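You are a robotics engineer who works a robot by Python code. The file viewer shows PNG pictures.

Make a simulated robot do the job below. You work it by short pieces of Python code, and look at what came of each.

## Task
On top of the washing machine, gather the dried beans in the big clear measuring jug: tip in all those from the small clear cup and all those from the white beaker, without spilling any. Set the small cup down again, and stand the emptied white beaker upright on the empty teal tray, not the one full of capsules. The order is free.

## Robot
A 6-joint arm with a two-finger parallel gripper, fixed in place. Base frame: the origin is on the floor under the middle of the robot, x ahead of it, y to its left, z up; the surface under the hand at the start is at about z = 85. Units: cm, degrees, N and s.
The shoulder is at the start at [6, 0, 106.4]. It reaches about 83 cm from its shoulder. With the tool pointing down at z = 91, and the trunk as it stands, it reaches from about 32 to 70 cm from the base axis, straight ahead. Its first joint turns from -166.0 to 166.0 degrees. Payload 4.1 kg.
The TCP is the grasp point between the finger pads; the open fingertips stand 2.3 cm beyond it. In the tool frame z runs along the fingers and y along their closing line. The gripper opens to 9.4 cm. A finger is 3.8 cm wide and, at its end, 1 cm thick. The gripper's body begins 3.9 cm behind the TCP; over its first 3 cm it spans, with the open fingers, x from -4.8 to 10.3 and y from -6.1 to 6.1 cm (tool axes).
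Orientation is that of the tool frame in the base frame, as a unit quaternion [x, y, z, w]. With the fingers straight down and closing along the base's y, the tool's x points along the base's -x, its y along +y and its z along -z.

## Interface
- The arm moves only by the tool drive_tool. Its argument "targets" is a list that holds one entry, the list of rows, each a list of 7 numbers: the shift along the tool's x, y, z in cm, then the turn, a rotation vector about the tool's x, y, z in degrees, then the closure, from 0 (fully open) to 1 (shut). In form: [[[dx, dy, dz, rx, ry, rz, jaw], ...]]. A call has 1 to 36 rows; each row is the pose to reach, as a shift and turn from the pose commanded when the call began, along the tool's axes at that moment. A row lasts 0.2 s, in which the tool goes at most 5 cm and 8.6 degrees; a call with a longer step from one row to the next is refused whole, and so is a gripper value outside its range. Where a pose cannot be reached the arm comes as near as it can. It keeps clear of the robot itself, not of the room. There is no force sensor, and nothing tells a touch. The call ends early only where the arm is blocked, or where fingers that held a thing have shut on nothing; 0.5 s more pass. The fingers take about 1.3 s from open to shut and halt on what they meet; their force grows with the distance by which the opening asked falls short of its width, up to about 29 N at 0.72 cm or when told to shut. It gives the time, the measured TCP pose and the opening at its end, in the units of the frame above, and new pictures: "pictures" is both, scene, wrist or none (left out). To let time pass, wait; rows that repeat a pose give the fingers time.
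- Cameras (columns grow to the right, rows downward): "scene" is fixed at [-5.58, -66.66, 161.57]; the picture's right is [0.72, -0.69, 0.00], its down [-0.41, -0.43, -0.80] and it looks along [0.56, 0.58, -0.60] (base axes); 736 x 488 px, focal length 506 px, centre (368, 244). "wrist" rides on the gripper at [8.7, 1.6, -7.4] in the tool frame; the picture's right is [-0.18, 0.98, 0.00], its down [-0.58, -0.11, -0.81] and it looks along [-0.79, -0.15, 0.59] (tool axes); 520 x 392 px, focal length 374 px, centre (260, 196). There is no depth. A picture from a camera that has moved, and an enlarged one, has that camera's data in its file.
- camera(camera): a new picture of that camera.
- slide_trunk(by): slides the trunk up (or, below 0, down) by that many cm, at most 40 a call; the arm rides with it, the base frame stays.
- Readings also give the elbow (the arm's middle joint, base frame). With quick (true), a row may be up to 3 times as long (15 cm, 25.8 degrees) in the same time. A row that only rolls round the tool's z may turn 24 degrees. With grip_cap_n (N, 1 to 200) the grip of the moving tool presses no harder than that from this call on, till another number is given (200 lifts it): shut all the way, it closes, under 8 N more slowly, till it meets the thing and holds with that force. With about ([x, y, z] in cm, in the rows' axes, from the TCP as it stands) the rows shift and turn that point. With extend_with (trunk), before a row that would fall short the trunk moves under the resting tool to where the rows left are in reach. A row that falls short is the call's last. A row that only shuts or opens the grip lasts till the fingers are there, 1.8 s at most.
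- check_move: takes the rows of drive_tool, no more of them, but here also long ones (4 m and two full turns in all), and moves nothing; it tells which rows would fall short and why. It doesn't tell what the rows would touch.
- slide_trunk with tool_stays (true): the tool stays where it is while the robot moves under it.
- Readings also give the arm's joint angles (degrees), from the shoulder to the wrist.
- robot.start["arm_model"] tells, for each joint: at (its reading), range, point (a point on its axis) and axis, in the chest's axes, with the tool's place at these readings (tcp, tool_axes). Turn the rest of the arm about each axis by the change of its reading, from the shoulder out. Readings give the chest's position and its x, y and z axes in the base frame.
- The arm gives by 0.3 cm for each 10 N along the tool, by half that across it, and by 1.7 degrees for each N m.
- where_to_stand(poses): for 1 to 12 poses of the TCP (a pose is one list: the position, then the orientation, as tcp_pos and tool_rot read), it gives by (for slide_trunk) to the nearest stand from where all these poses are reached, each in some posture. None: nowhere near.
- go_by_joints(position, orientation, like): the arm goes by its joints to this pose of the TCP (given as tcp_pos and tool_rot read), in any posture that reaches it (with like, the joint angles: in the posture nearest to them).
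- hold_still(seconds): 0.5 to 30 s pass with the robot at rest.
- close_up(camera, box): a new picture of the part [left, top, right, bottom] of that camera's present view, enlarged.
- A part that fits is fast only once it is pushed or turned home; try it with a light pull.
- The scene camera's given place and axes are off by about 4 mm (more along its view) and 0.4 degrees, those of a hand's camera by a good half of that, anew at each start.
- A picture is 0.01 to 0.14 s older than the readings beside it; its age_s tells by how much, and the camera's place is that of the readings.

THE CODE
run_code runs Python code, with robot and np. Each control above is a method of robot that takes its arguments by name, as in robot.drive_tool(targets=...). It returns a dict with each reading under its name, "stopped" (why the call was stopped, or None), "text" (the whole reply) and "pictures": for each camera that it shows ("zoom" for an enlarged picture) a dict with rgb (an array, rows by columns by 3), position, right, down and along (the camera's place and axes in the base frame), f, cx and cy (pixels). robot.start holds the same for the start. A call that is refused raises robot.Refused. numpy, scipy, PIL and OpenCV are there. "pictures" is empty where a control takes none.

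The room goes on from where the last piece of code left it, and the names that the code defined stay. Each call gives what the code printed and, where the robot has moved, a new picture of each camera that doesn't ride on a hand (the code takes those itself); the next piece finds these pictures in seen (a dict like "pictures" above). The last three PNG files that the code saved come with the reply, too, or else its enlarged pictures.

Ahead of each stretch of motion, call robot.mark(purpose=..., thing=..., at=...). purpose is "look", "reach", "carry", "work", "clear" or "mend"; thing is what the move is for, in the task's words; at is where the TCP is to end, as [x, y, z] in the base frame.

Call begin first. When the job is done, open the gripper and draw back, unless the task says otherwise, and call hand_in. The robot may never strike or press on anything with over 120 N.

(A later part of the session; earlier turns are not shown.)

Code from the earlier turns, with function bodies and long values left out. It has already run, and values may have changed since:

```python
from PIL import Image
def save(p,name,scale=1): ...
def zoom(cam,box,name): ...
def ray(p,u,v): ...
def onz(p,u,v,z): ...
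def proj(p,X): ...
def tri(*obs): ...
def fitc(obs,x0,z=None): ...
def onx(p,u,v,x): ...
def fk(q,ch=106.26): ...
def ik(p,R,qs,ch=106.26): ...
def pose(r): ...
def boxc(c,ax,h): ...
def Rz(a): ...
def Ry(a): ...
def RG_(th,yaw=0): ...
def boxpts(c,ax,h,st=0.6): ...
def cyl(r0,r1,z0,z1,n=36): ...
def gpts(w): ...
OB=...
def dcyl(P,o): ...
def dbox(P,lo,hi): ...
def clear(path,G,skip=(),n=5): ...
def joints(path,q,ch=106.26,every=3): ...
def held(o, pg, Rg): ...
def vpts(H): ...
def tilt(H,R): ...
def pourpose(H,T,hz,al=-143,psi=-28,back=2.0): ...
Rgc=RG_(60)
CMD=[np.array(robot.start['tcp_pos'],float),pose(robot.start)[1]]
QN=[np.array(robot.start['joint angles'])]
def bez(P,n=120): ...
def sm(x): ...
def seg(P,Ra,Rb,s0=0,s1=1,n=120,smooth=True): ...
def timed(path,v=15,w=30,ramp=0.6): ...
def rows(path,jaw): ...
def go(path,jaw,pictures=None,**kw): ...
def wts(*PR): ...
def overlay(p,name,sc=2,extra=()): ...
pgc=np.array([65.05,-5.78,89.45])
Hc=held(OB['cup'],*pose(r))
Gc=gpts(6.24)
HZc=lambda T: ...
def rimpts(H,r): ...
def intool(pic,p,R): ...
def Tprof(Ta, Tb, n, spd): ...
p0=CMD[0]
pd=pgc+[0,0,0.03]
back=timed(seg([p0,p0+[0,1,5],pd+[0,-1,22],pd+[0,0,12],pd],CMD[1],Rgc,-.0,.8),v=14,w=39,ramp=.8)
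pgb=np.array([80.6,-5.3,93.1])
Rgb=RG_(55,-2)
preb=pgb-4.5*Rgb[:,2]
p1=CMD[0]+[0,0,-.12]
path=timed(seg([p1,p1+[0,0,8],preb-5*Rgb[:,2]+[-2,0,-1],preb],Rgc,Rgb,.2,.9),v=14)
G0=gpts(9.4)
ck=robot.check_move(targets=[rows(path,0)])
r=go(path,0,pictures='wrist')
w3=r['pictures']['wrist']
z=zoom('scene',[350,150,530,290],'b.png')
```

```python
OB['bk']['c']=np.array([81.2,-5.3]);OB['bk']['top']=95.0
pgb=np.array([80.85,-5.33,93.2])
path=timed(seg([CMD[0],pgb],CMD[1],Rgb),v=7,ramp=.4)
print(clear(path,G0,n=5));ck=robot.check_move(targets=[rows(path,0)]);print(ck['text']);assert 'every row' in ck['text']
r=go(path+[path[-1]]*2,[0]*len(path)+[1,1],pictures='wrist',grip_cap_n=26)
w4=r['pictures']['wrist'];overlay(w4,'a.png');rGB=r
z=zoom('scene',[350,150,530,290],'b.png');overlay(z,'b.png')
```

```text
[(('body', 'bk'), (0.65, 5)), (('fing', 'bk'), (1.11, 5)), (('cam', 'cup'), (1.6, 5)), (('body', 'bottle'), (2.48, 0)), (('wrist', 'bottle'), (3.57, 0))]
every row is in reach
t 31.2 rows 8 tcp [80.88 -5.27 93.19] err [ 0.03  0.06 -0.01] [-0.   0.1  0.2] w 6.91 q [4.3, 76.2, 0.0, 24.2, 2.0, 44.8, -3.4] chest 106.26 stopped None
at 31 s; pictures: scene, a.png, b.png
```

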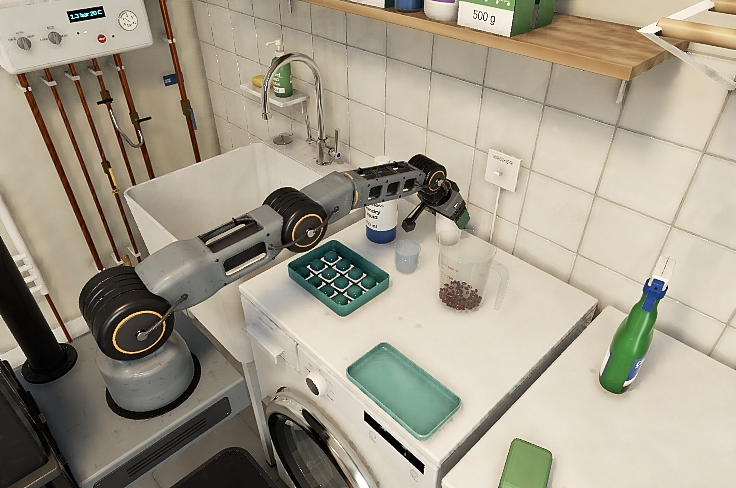

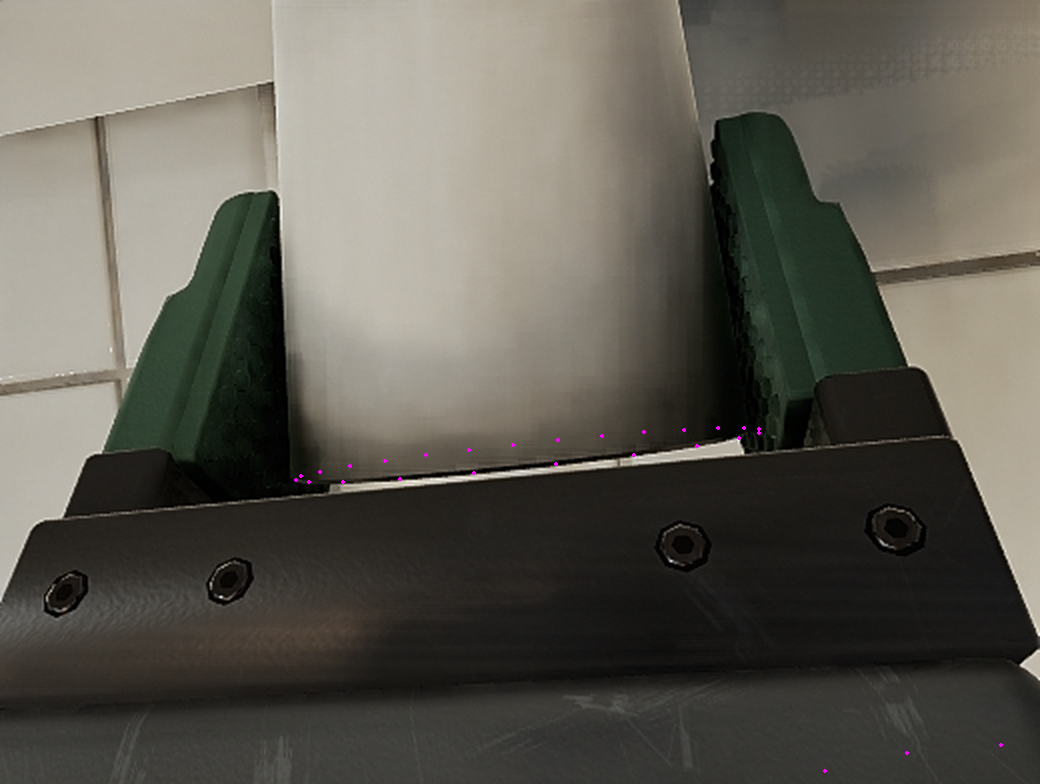

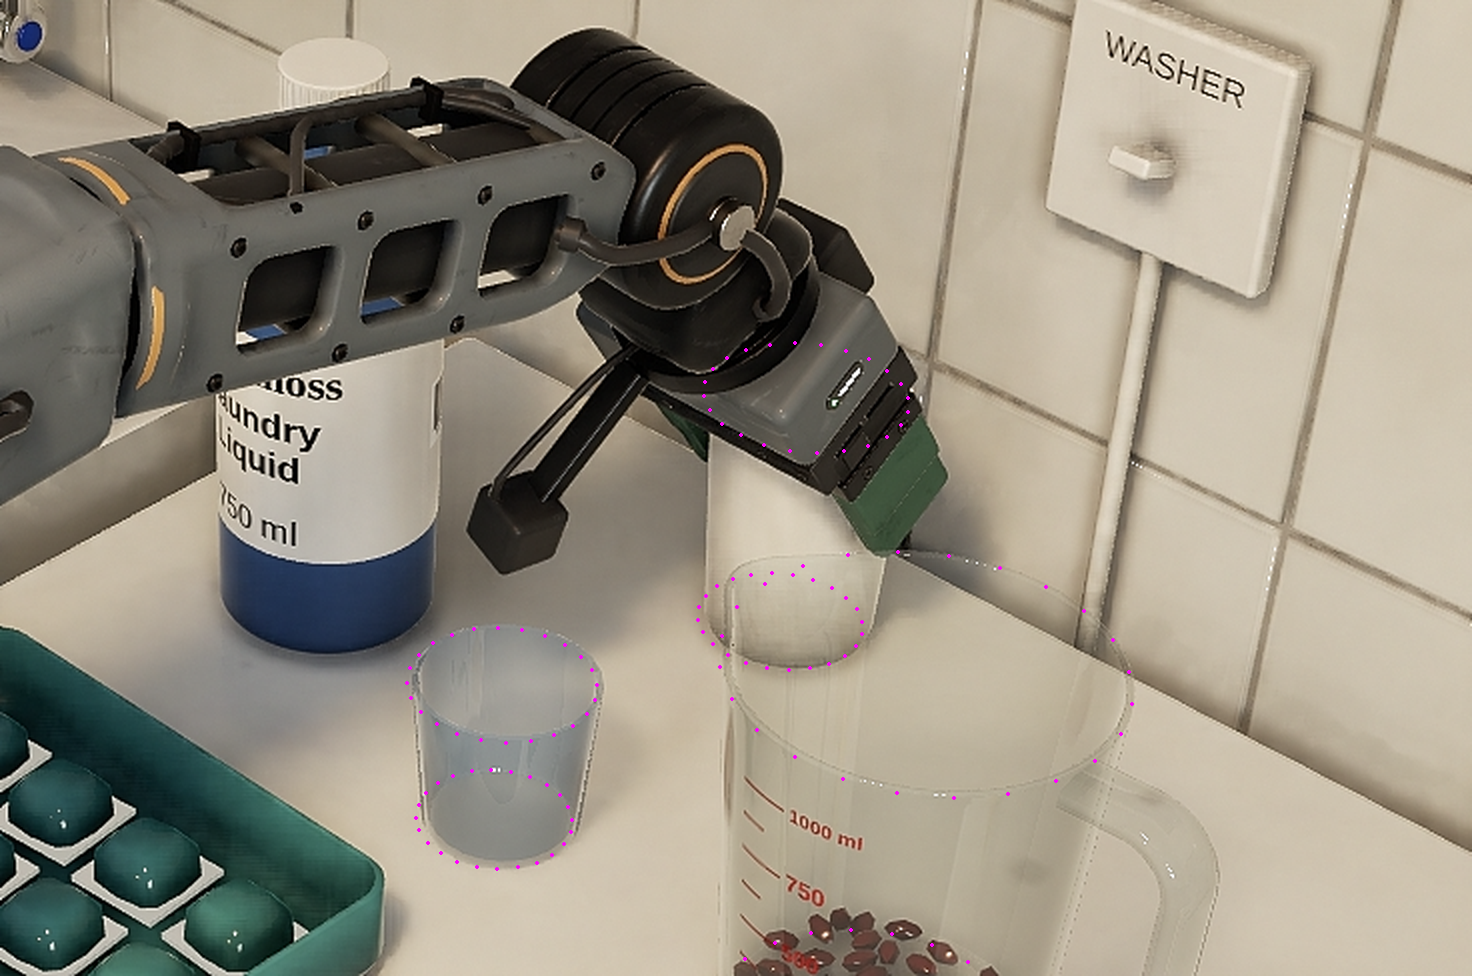

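```python
pm,Rm=pose(rGB)
Hb=held(OB['bk'],pm,Rm);Hb['t'][1]=0;Gb=gpts(6.91);Gb['spec']=Gc['spec'];Gb['v']=vpts(Hb)
HZb=lambda T:np.interp(T,[45,55,65,75,90,105,120,130,140],[5.4,4.3,3.5,3.0,2.4,2.2,2.8,3.8,5.0])
pa,Ra=pourpose(Hb,52,HZb(52),back=2.2)
p0=CMD[0]
carry=timed(seg([p0,p0+[-2,0,10],p0+[-9,-1,20],pa+[0,5,4],pa],CMD[1],Ra,.2,1),v=14,w=36,ramp=.8)
joints(carry,QN[0],every=2);print([round(tilt(Hb,R)) for p,R in carry]);print(clear(carry[3:],Gb,skip=('bk',),n=8))
print(len(carry),robot.check_move(targets=[rows(carry[:36],1)])['text'])
for T in (52,55,65,75,90,105,115,120,125,130,140):
    print(T,HZb(T),clear([pourpose(Hb,T,HZb(T),back=2.2)],Gb,skip=('bk',),n=3))
```

```text
0 [80.8 -5.3 93.3] [ 4. 75. 26.  2. 44. -3.] 0.0
2 [80.1 -5.4 96. ] [ 4. 69. 32.  2. 43. -4.] 0.0
4 [ 78.3  -5.7 101. ] [ 5. 59. 43.  2. 43. -4.] 0.0
6 [ 76.1  -6.6 105.2] [ 6. 51. 50.  2. 44.  6.] 0.0
8 [ 74.7  -7.5 107.2] [ 6. 48. 52.  1. 47. 21.] 0.0
10 [ 73.7  -8.3 108.3] [ 7. 46. 53.  0. 49. 34.] 0.0
12 [ 72.9  -9.3 109. ] [ 8. 45. 53.  0. 51. 48.] 0.0
14 [ 72.2 -10.3 109.4] [ 9. 45. 53.  1. 53. 61.] 0.0
16 [ 71.7 -11.4 109.5] [10. 45. 52.  2. 55. 73.] 0.0
18 [ 71.2 -12.7 109.2] [12. 45. 52.  3. 57. 85.] 0.0
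20 [ 70.8 -14.4 108.5] [14. 46. 51.  5. 58. 96.] 0.0
22 [ 70.6 -16.9 107. ] [ 16.  48.  50.   8.  58. 104.] 0.0
24 [ 70.5 -17.7 106.3] [ 17.  49.  49.   8.  58. 104.] 0.0
[0, 0, 0, 0, 0, 2, 5, 9, 12, 16, 19, 23, 26, 29, 32, 35, 38, 41, 44, 46, 48, 50, 52, 52, 52]
[(('v', 'jug'), (1.67, 21)), (('fing', 'jug'), (2.33, 21)), (('fing', 'spout'), (2.33, 21)), (('wrist', 'shelf'), (2.9, 13)), (('body', 'bottle'), (2.93, 0)), (('v', 'spout'), (3.43, 21)), (('wrist', 'bottle'), (4.17, 0)), (('cam', 'bottle'), (5.03, 6))]
25 every row is in reach
52 4.63 [(('v', 'jug'), (1.67, 0)), (('fing', 'jug'), (2.33, 0)), (('fing', 'spout'), (2.33, 0))]
55 4.3 [(('v', 'jug'), (1.69, 0)), (('fing', 'jug'), (2.08, 0)), (('fing', 'spout'), (2.08, 0))]
65 3.5 [(('fing', 'jug'), (1.6, 0)), (('fing', 'spout'), (1.6, 0)), (('v', 'jug'), (1.86, 0))]
75 3.0 [(('fing', 'jug'), (1.47, 0)), (('fing', 'spout'), (1.48, 0)), (('v', 'jug'), (2.18, 0))]
90 2.4 [(('fing', 'jug'), (1.52, 0)), (('fing', 'spout'), (1.55, 0)), (('v', 'jug'), (2.4, 0))]
105 2.2 [(('fing', 'jug'), (2.02, 0)), (('fing', 'spout'), (2.07, 0)), (('v', 'jug'), (2.2, 0))]
115 2.6 [(('spec', 'jug'), (2.15, 0)), (('body', 'jug'), (2.59, 0)), (('v', 'jug'), (2.6, 0))]
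120 2.8 [(('spec', 'jug'), (1.85, 0)), (('body', 'jug'), (2.52, 0)), (('v', 'jug'), (2.8, 0))]
125 3.3 [(('spec', 'jug'), (1.74, 0)), (('body', 'jug'), (2.72, 0)), (('v', 'jug'), (3.3, 0))]
130 3.8 [(('spec', 'jug'), (1.54, 0)), (('body', 'jug'), (2.84, 0)), (('wrist', 'jug'), (3.37, 0))]
140 5.0 [(('spec', 'jug'), (1.23, 0)), (('wrist', 'jug'), (2.85, 0)), (('body', 'jug'), (3.09, 0))]
at 31 s; pictures: scene
```

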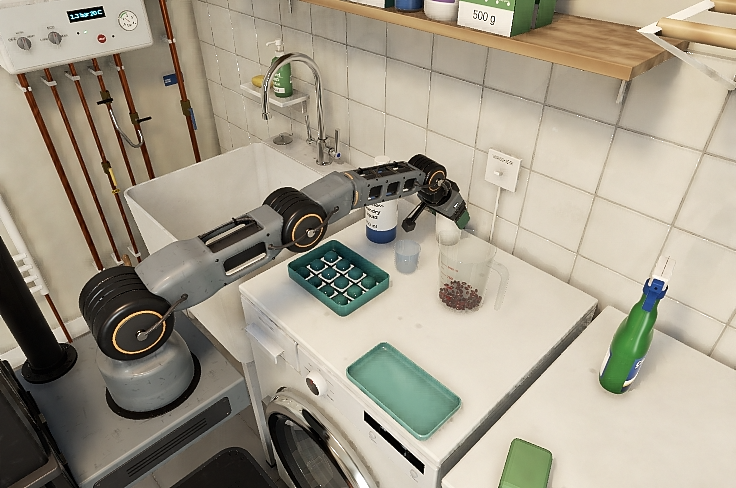

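```python
robot.mark(purpose='carry',thing='white beaker',at=[float(x) for x in pa])
r=go(carry,1,pictures='wrist')
overlay(r['pictures']['wrist'],'a.png',extra=rimpts(Hb,r))
z=zoom('scene',[385,160,565,290],'b.png');overlay(z,'b.png',extra=rimpts(Hb,r))
```

```text
t 36.5 rows 25 tcp [ 70.74 -17.63 106.36] err [0.19 0.05 0.02] [ 0.1 -0.3  0.2] w 6.87 q [17.0, 49.3, 0.0, 49.4, 8.3, 57.8, 103.3] chest 106.26 stopped None
at 37 s; pictures: scene, a.png, b.png
```

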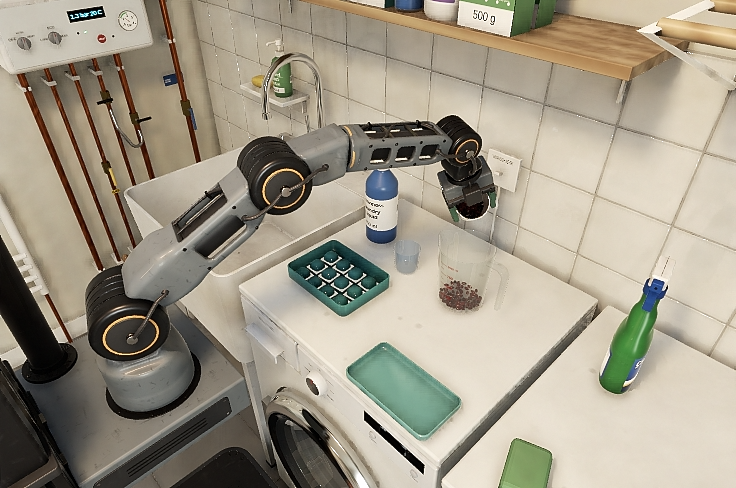

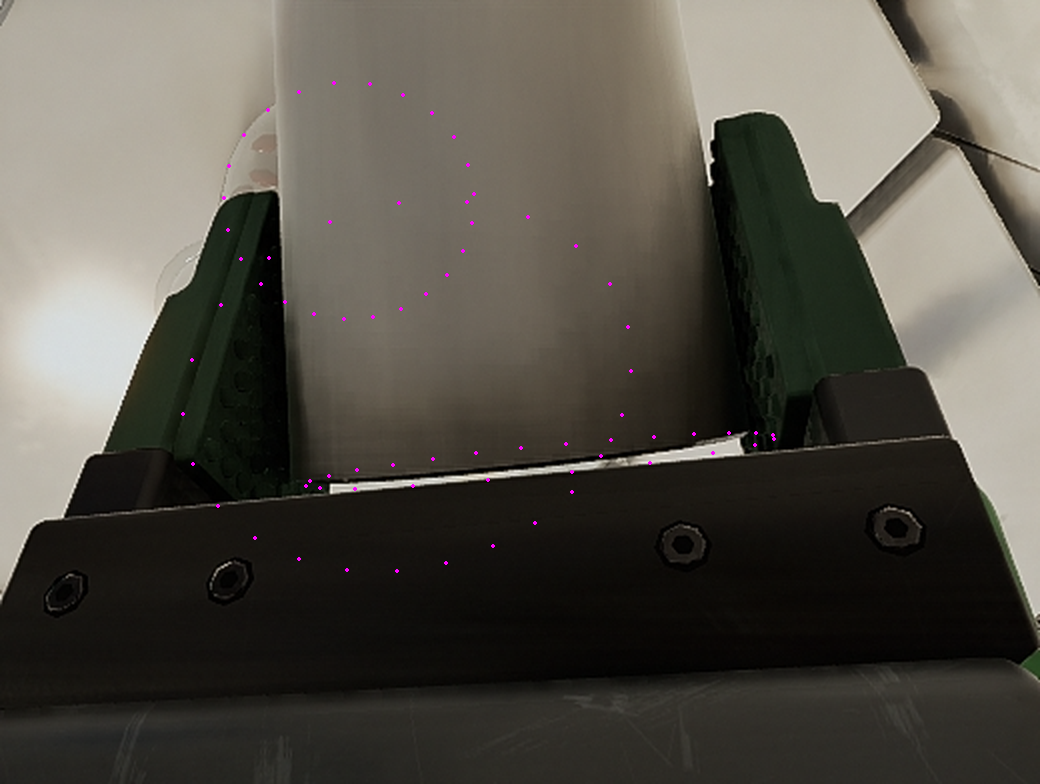

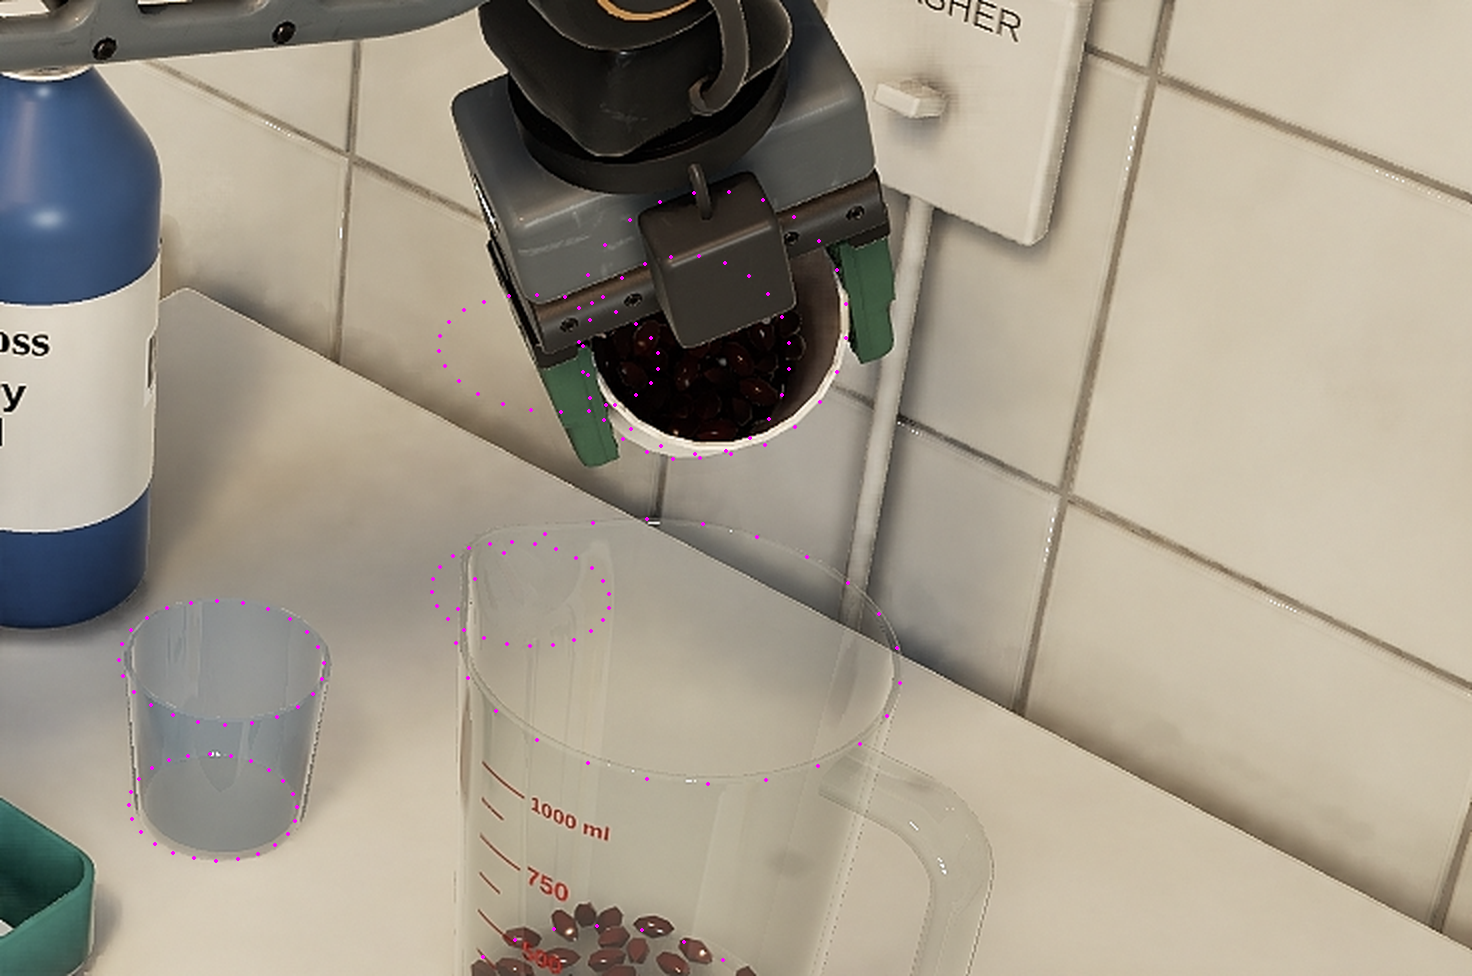

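```python
Ts=Tprof(52,128,36,lambda T:np.interp(T,[52,64,76,112,128],[22,20,9,9,15]))
print(Ts.round(0))
pour=[pourpose(Hb,T,HZb(T),back=2.1) for T in Ts]
ck=robot.check_move(targets=[rows(pour,1)]);print(ck['text']);assert 'every row' in ck['text']
robot.mark(purpose='work',thing='pour the beans from the white beaker into the measuring jug',at=[float(x) for x in pour[-1][0]])
r=go(pour,1,pictures='wrist')
save(r['pictures']['wrist'],'a.png',2)
z=zoom('scene',[370,160,600,330],'b.png');overlay(z,'b.png',extra=rimpts(Hb,r))
```

```text
[ 53.  56.  61.  65.  68.  71.  74.  76.  77.  79.  81.  83.  85.  86.
  88.  90.  92.  94.  95.  97.  99. 101. 103. 104. 106. 108. 110. 112.
 113. 115. 118. 120. 122. 125. 127. 128.]
every row is in reach
t 44.2 rows 36 tcp [ 66.68 -20.42 107.41] err [-0.01  0.17 -0.13] [ 0.1  0.2 -0.1] w 6.87 q [31.4, 45.3, 0.0, 87.0, 120.2, 68.3, 19.6] chest 106.26 stopped None
at 44 s; pictures: scene, a.png, b.png
```

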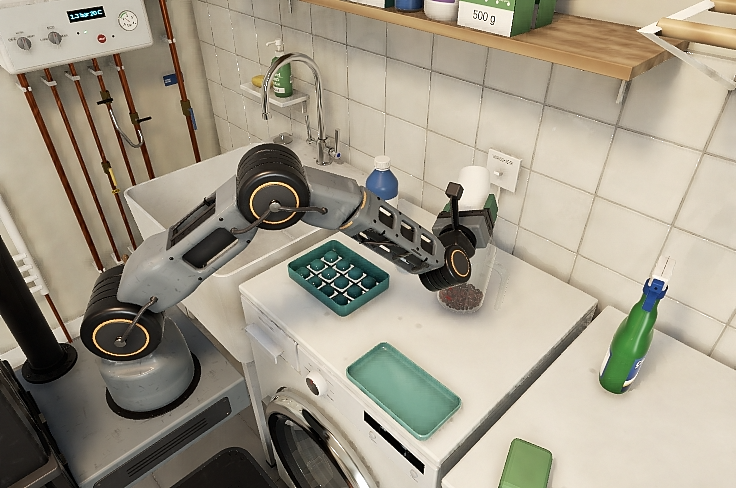

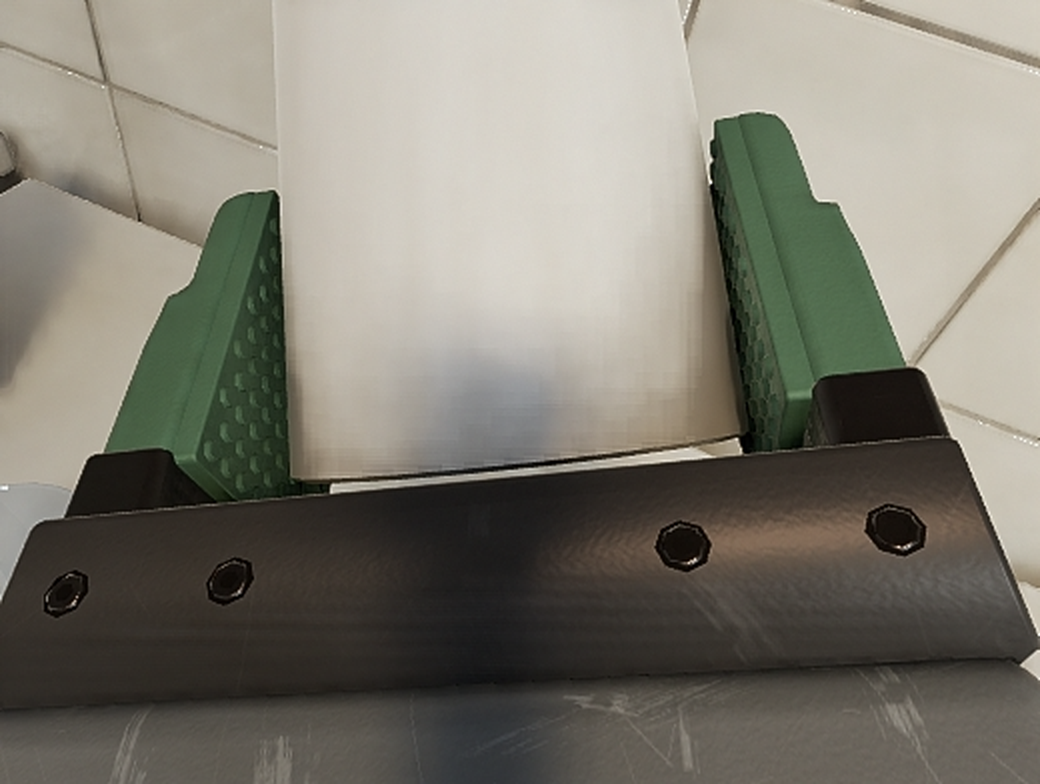

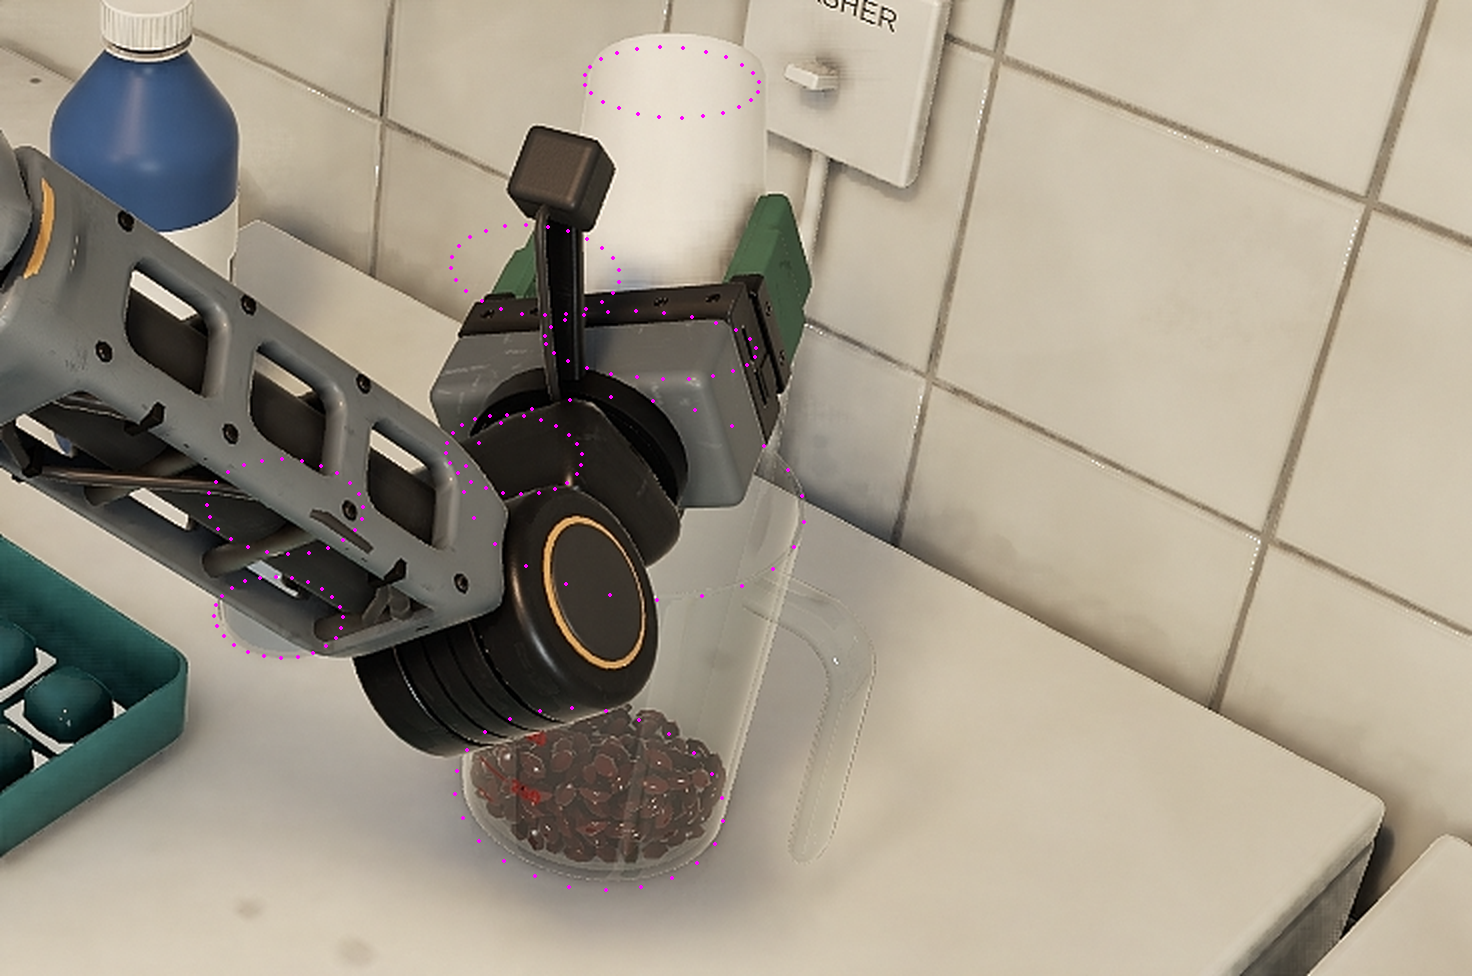

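```python
un=timed([pourpose(Hb,T,np.interp(T,[55,128],[6.0,HZb(128)]),back=np.interp(T,[55,128],[1.5,2.1])) for T in np.linspace(128,55,80)],v=14,w=36,ramp=.6)
print(clear(un,Gb,skip=('bk',),n=4));ck=robot.check_move(targets=[rows(un,1)]);print(ck['text']);assert 'every row' in ck['text']
robot.mark(purpose='work',thing='right the white beaker over the jug',at=[float(x) for x in un[-1][0]])
r=go(un,1)
z=zoom('scene',[425,170,525,236],'b.png')
Image.fromarray((255*(z['rgb']/255.)**.6).astype(np.uint8)).resize((1472,976),Image.LANCZOS).save('b.png')
z=zoom('scene',[280,170,610,390],'a.png');save(z,'a.png',2)
```

```text
[(('spec', 'jug'), (1.73, 0)), (('v', 'jug'), (2.77, 13)), (('body', 'jug'), (2.87, 0)), (('wrist', 'jug'), (3.66, 0))]
every row is in reach
t 47.5 rows 14 tcp [ 69.99 -18.13 107.86] err [ 0.09  0.04 -0.05] [-0.2  0.   0.1] w 6.87 q [18.4, 46.4, 0.0, 52.3, 11.5, 56.4, 101.1] chest 106.26 stopped None
at 48 s; pictures: scene, b.png, a.png
```

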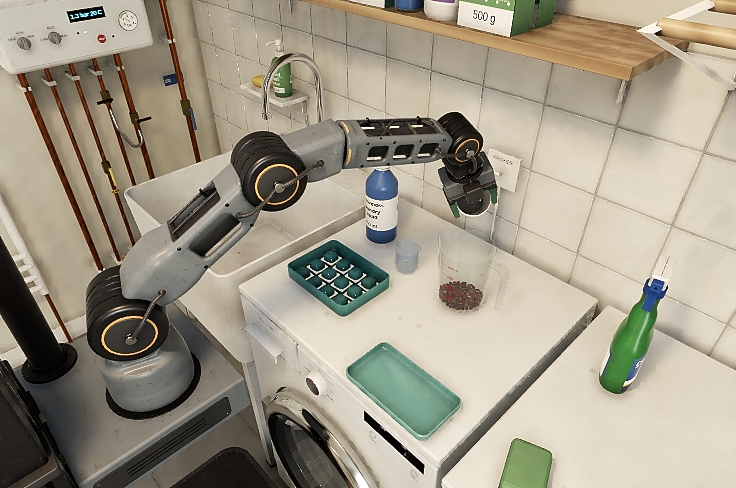

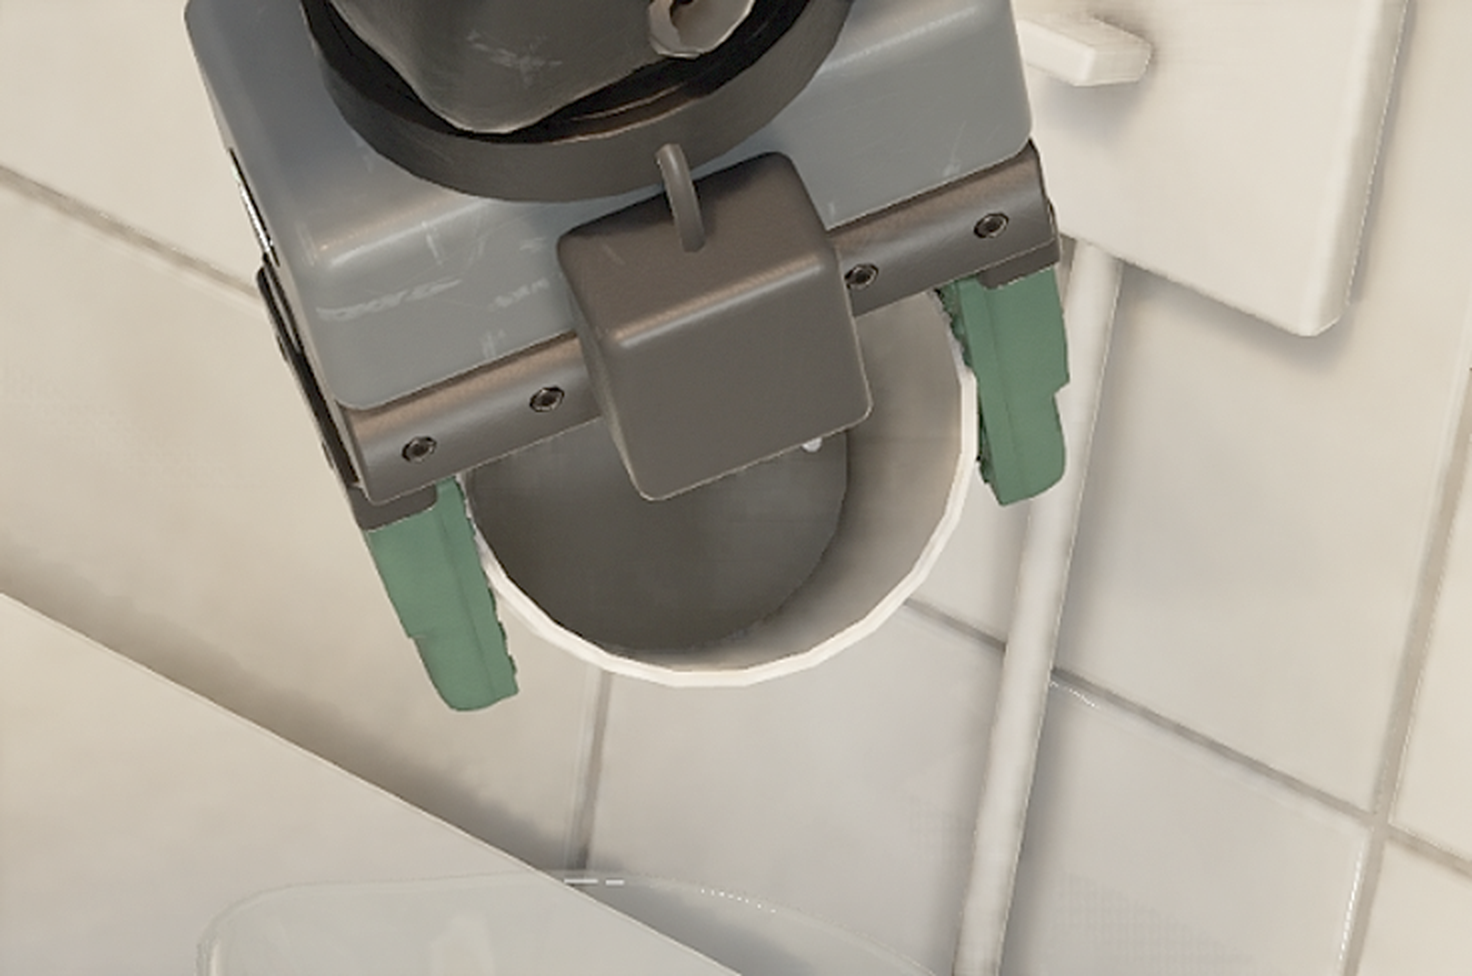

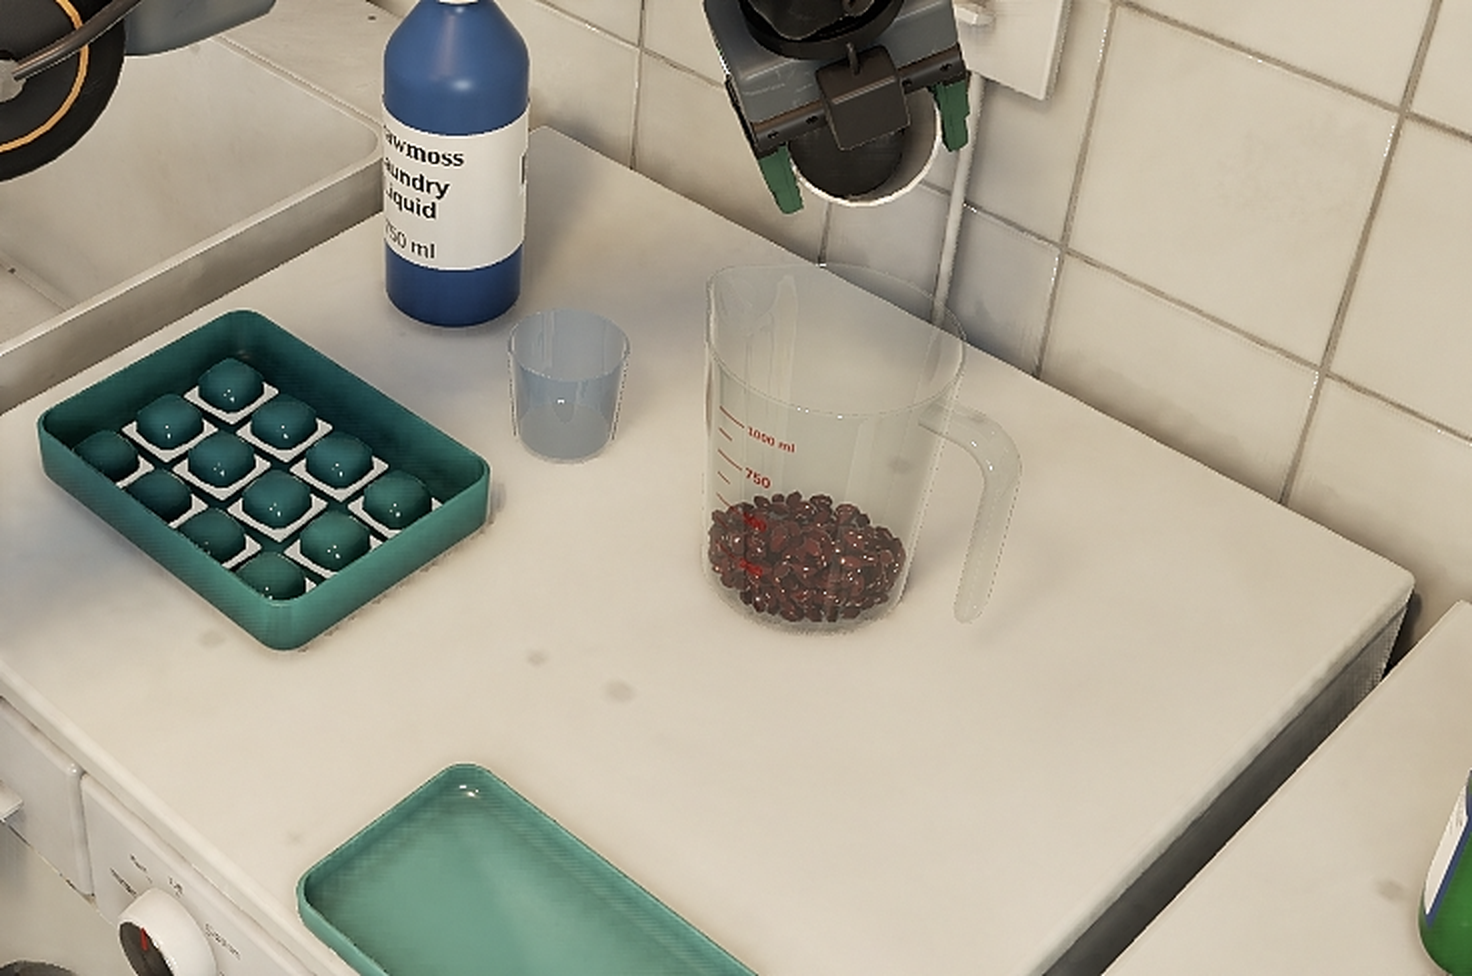

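```python
zt2=zoom('scene',[340,335,430,395],'a.png');save(zt2,'a.png',2)
zt3=zoom('scene',[385,380,480,445],'b.png');save(zt3,'b.png',2)
TC=np.array([38.5,-29.4])
def placepose(yaw,dz):
    R=RG_(55,yaw);c=R@Hb['t'];return np.r_[TC-c[:2],pm[2]+dz],R
p0=CMD[0]
for yaw in (-115,-95,-10):
    pt,Rt=placepose(yaw,2.0)
    path=timed(seg([p0,p0+[-8,-2,6],pt+[3,0,18],pt+[0,0,9],pt],CMD[1],Rt,0.05,.85),v=16,w=36,ramp=.8)
    print(yaw,len(path));joints(path,QN[0],every=2);print(clear(path,Gb,skip=('bk',),n=4));print(robot.check_move(targets=[rows(path,1)])['text'])
```

```text
-115 18
0 [ 69.8 -18.2 108. ] [ 18.  46.  53.  12.  56. 101.] 0.0
2 [ 67.2 -19.  109.5] [20. 40. 61. 12. 55. 99.] 0.0
4 [ 61.7 -20.9 111. ] [23. 31. 72.  9. 56. 97.] 0.0
6 [ 55.9 -23.  111.4] [25. 24. 80.  1. 58. 96.] 0.0
8 [ 50.2 -25.2 110.6] [ 27.  20.  88. -10.  60.  97.] 0.0
10 [ 44.9 -27.2 108.3] [ 27.  17.  97. -24.  61. 101.] 0.0
12 [ 40.7 -28.6 104.1] [ 27.  18. 106. -38.  60. 109.] 0.0
14 [ 38.8 -29.1  98.4] [ 28.  23. 111. -45.  54. 117.] 0.0
16 [ 38.6 -29.1  95.4] [ 28.  26. 113. -48.  50. 121.] 0.0
17 [ 38.6 -29.1  95.2] [ 28.  26. 113. -48.  50. 121.] 0.0
[(('v', 'table'), (1.9, 17)), (('v', 'jug'), (2.72, 2)), (('v', 'spout'), (3.35, 3)), (('fing', 'jug'), (3.88, 0))]
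every row is in reach
-95 18
0 [ 69.8 -18.2 108. ] [ 18.  46.  53.  12.  56. 101.] 0.0
2 [ 67.1 -19.  109.5] [20. 40. 61. 12. 55. 99.] 0.0
4 [ 61.6 -20.9 111. ] [23. 31. 72. 10. 55. 94.] 0.0
6 [ 55.7 -23.1 111.4] [25. 23. 82.  2. 56. 90.] 0.0
8 [ 49.9 -25.3 110.5] [ 27.  17.  92. -10.  55.  87.] 0.0
10 [ 44.9 -27.1 108.3] [ 28.  14. 102. -24.  52.  88.] 0.0
12 [ 40.7 -28.5 104.2] [ 28.  13. 113. -41.  47.  95.] 0.0
14 [ 38.7 -29.1  98.5] [ 29.  17. 119. -53.  41. 106.] 0.0
16 [ 38.5 -29.1  95.4] [ 30.  21. 120. -58.  38. 113.] 0.0
17 [ 38.5 -29.1  95.2] [ 30.  21. 120. -59.  38. 113.] 0.0
[(('v', 'table'), (1.9, 17)), (('v', 'jug'), (2.72, 2)), (('v', 'spout'), (3.35, 3)), (('fing', 'jug'), (3.88, 0))]
every row is in reach
-10 24
0 [ 69.8 -18.2 108. ] [ 18.  46.  53.  12.  56. 101.] 0.0
2 [ 67.1 -19.  109.5] [20. 40. 61. 13. 55. 99.] 0.0
4 [ 61.5 -20.9 111. ] [24. 29. 75. 14. 52. 84.] 0.0
6 [ 57.  -22.6 111.4] [27. 22. 85. 15. 49. 66.] 0.0
8 [ 53.4 -24.  111.2] [31. 17. 93. 16. 46. 47.] 0.0
10 [ 50.3 -25.2 110.7] [34. 13. 99. 18. 43. 28.] 0.0
12 [ 47.5 -26.2 109.8] [ 37.  10. 105.  21.  39.   8.] 0.0
14 [ 45.  -27.2 108.6] [ 40.   8. 110.  26.  36. -13.] 0.0
16 [ 42.6 -28.  106.9] [ 44.   7. 116.  33.  33. -37.] 0.0
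18 [ 40.3 -28.8 104.1] [ 48.   8. 121.  43.  30. -65.] 0.0
20 [ 38.4 -29.3  98.5] [ 51.  13. 126.  60.  26. -93.] 0.0
22 [ 38.2 -29.3  95.4] [  51.   17.  127.   71.   24. -105.] 0.0
23 [ 38.2 -29.3  95.2] [  51.   17.  127.   72.   23. -106.] 0.0
[(('v', 'table'), (1.9, 23)), (('v', 'jug'), (2.72, 2)), (('v', 'spout'), (3.38, 3)), (('fing', 'jug'), (3.88, 0))]
every row is in reach
at 48 s; pictures: scene, a.png, b.png
```

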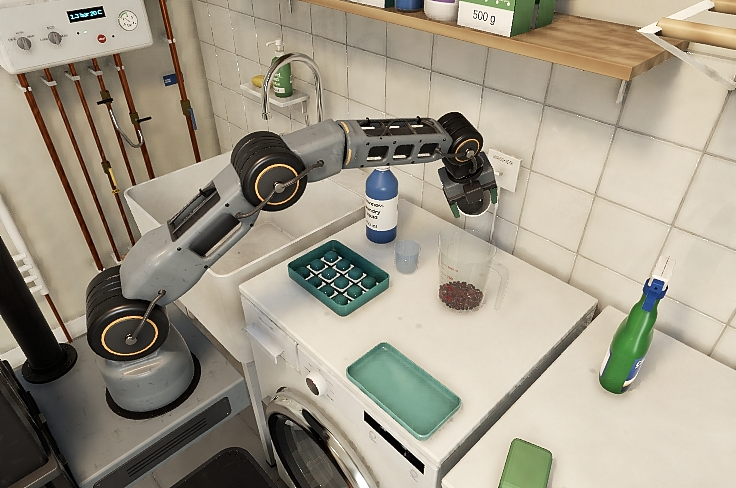

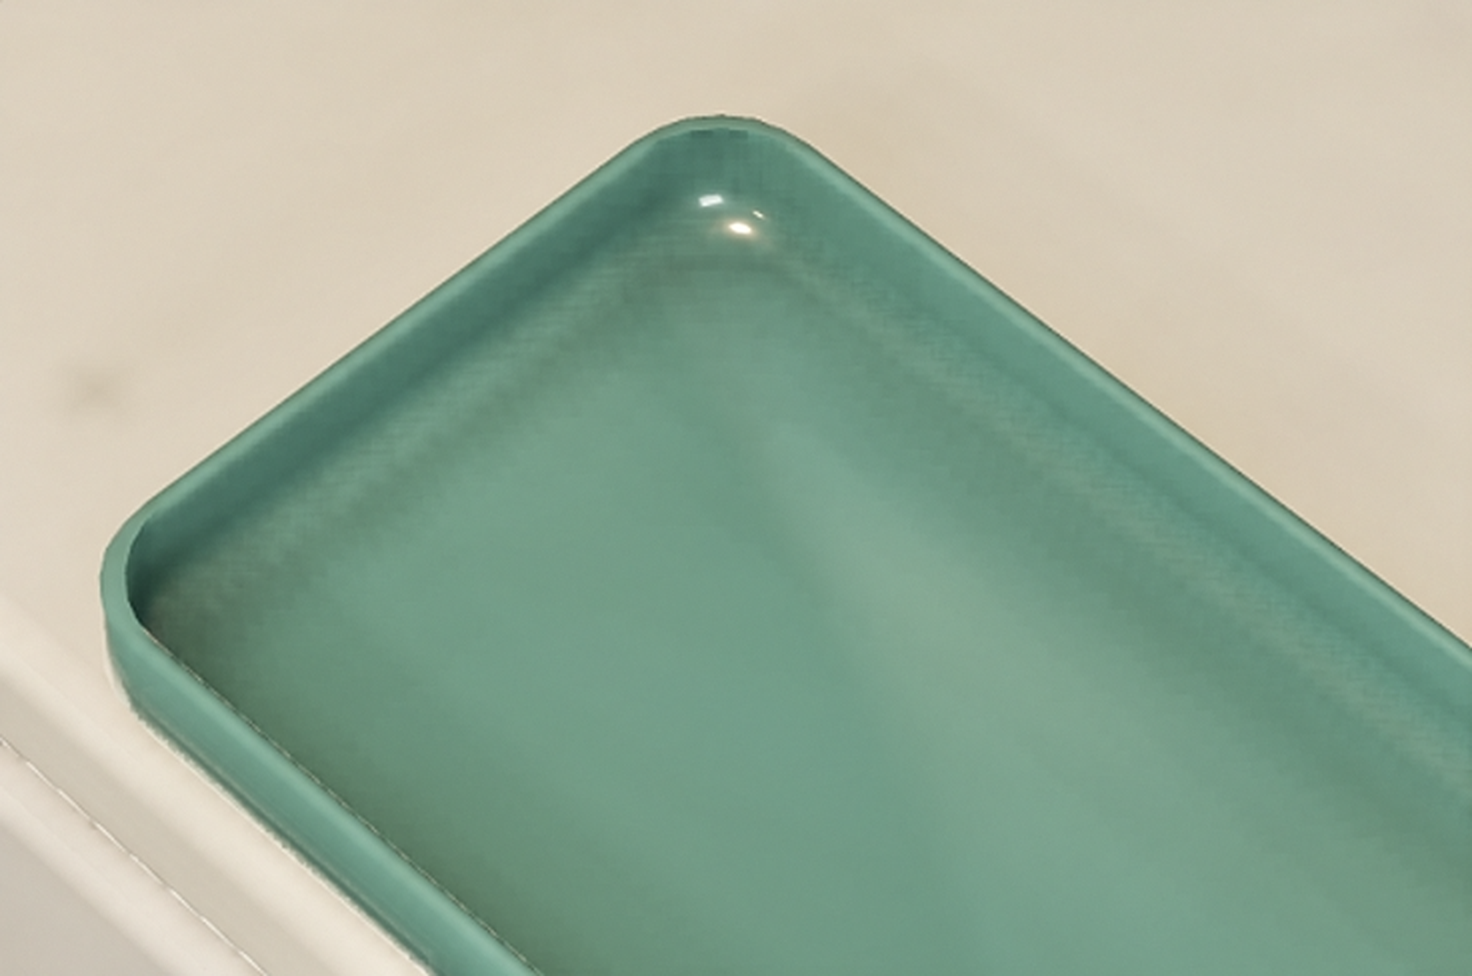

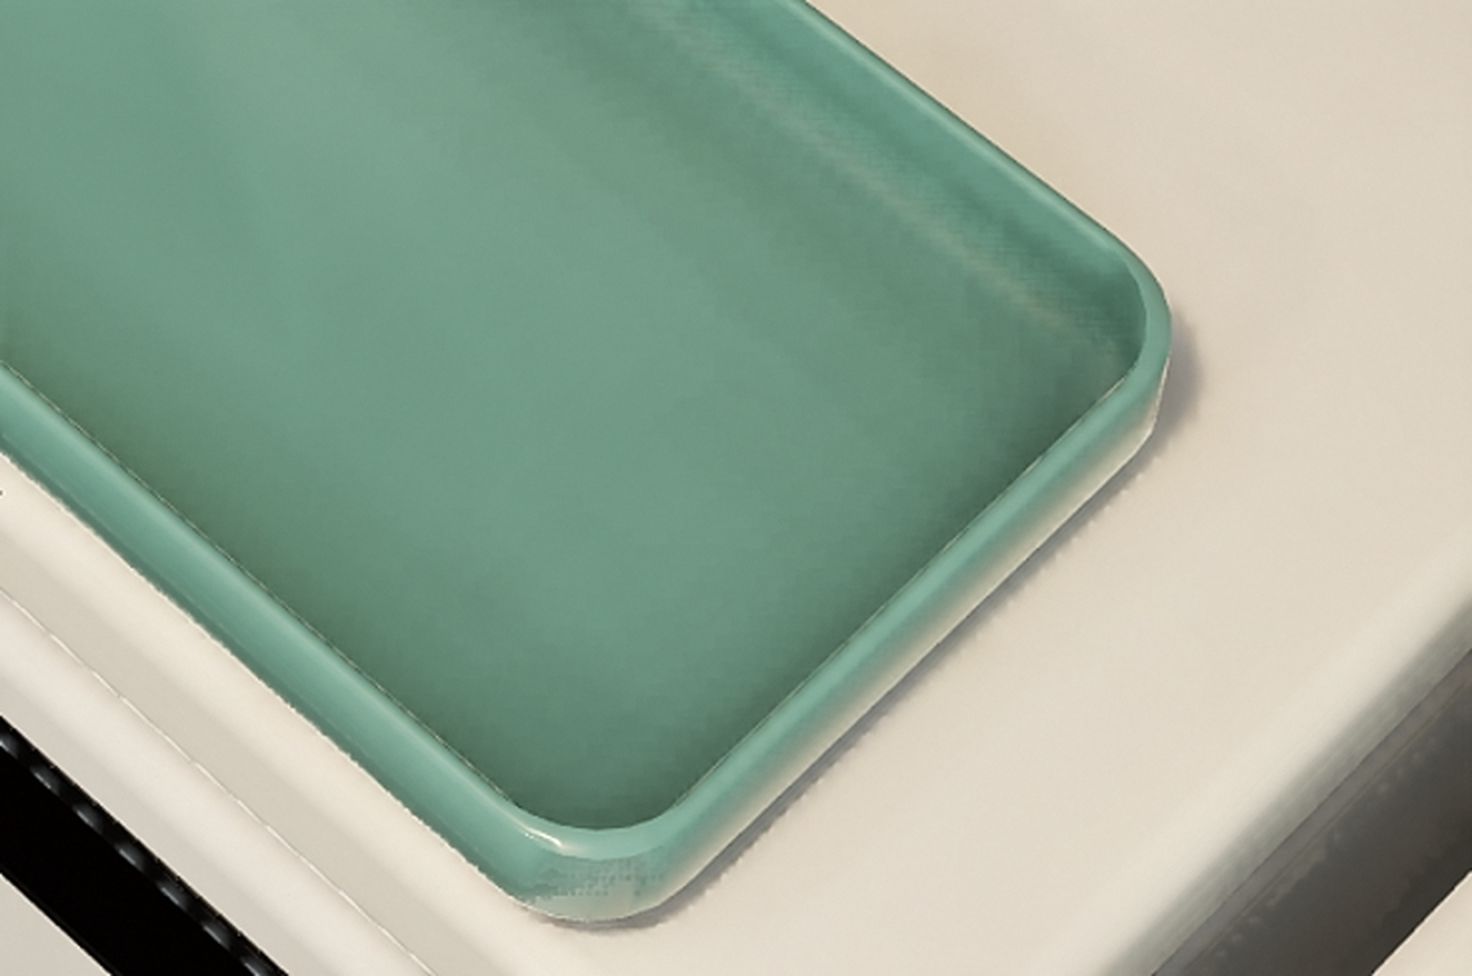

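```python
E=[onz(zt2,1150/2,405/2,87.2),onz(zt3,1000/2,150/2,87.2),onz(zt2,300/2,790/2,87.2),onz(zt3,250/2,600/2,87.2),onz(zt2,400/2,311/2,87.2),onz(zt3,950/2,575/2,87.2)]
print(np.round(E,2))
TC=np.array([np.mean([e[0] for e in E[:4]])-.15,(E[4][1]+E[5][1])/2]);print(TC)
assert np.linalg.norm(TC-[38.5,-29.4])<.7
ph,Rt=placepose(-105,1.3);pt,_=placepose(-105,0.3)
path=timed(seg([p0,p0+[-8,-2,6],ph+[3,0,18],ph+[0,0,10],ph],CMD[1],Rt,0.05,.82),v=15,w=36,ramp=.8)[:-1]
path+=[(ph+(pt-ph)*s,Rt) for s in (.35,.65,.88,1)]
print([round(p[2],1) for p,_ in path]);print(clear(path[:-6],Gb,skip=('bk',),n=3))
ck=robot.check_move(targets=[rows(path,1)]);print(ck['text']);assert 'every row' in ck['text']
robot.mark(purpose='carry',thing='white beaker to the empty teal tray',at=[float(x) for x in pt])
r=go(path,1,pictures='wrist')
save(r['pictures']['wrist'],'a.png',2)
z=zoom('scene',[290,280,530,450],'b.png');overlay(z,'b.png',extra=rimpts(Hb,r))
```

```text
[[ 44.03 -26.6   87.2 ]
 [ 44.03 -36.07  87.2 ]
 [ 33.24 -23.77  87.2 ]
 [ 33.23 -34.09  87.2 ]
 [ 38.75 -19.57  87.2 ]
 [ 39.11 -39.3   87.2 ]]
[ 38.48043362 -29.43604716]
[np.float64(108.0), np.float64(108.5), np.float64(109.4), np.float64(110.3), np.float64(110.8), np.float64(111.2), np.float64(111.2), np.float64(111.0), np.float64(110.6), np.float64(109.9), np.float64(108.8), np.float64(107.3), np.float64(105.4), np.float64(103.0), np.float64(100.3), np.float64(97.6), np.float64(95.6), np.float64(94.6), np.float64(94.1), np.float64(93.8), np.float64(93.6), np.float64(93.5)]
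[(('v', 'jug'), (2.71, 2)), (('v', 'spout'), (3.28, 3)), (('fing', 'jug'), (3.87, 0))]
every row is in reach
t 52.3 rows 22 tcp [ 38.66 -29.04  93.76] err [0.1  0.09 0.27] [-0.   0.1  0.1] w 6.87 q [28.6, 26.1, 0.0, 116.8, -55.4, 42.8, 120.3] chest 106.27 stopped None
at 52 s; pictures: scene, a.png, b.png
```

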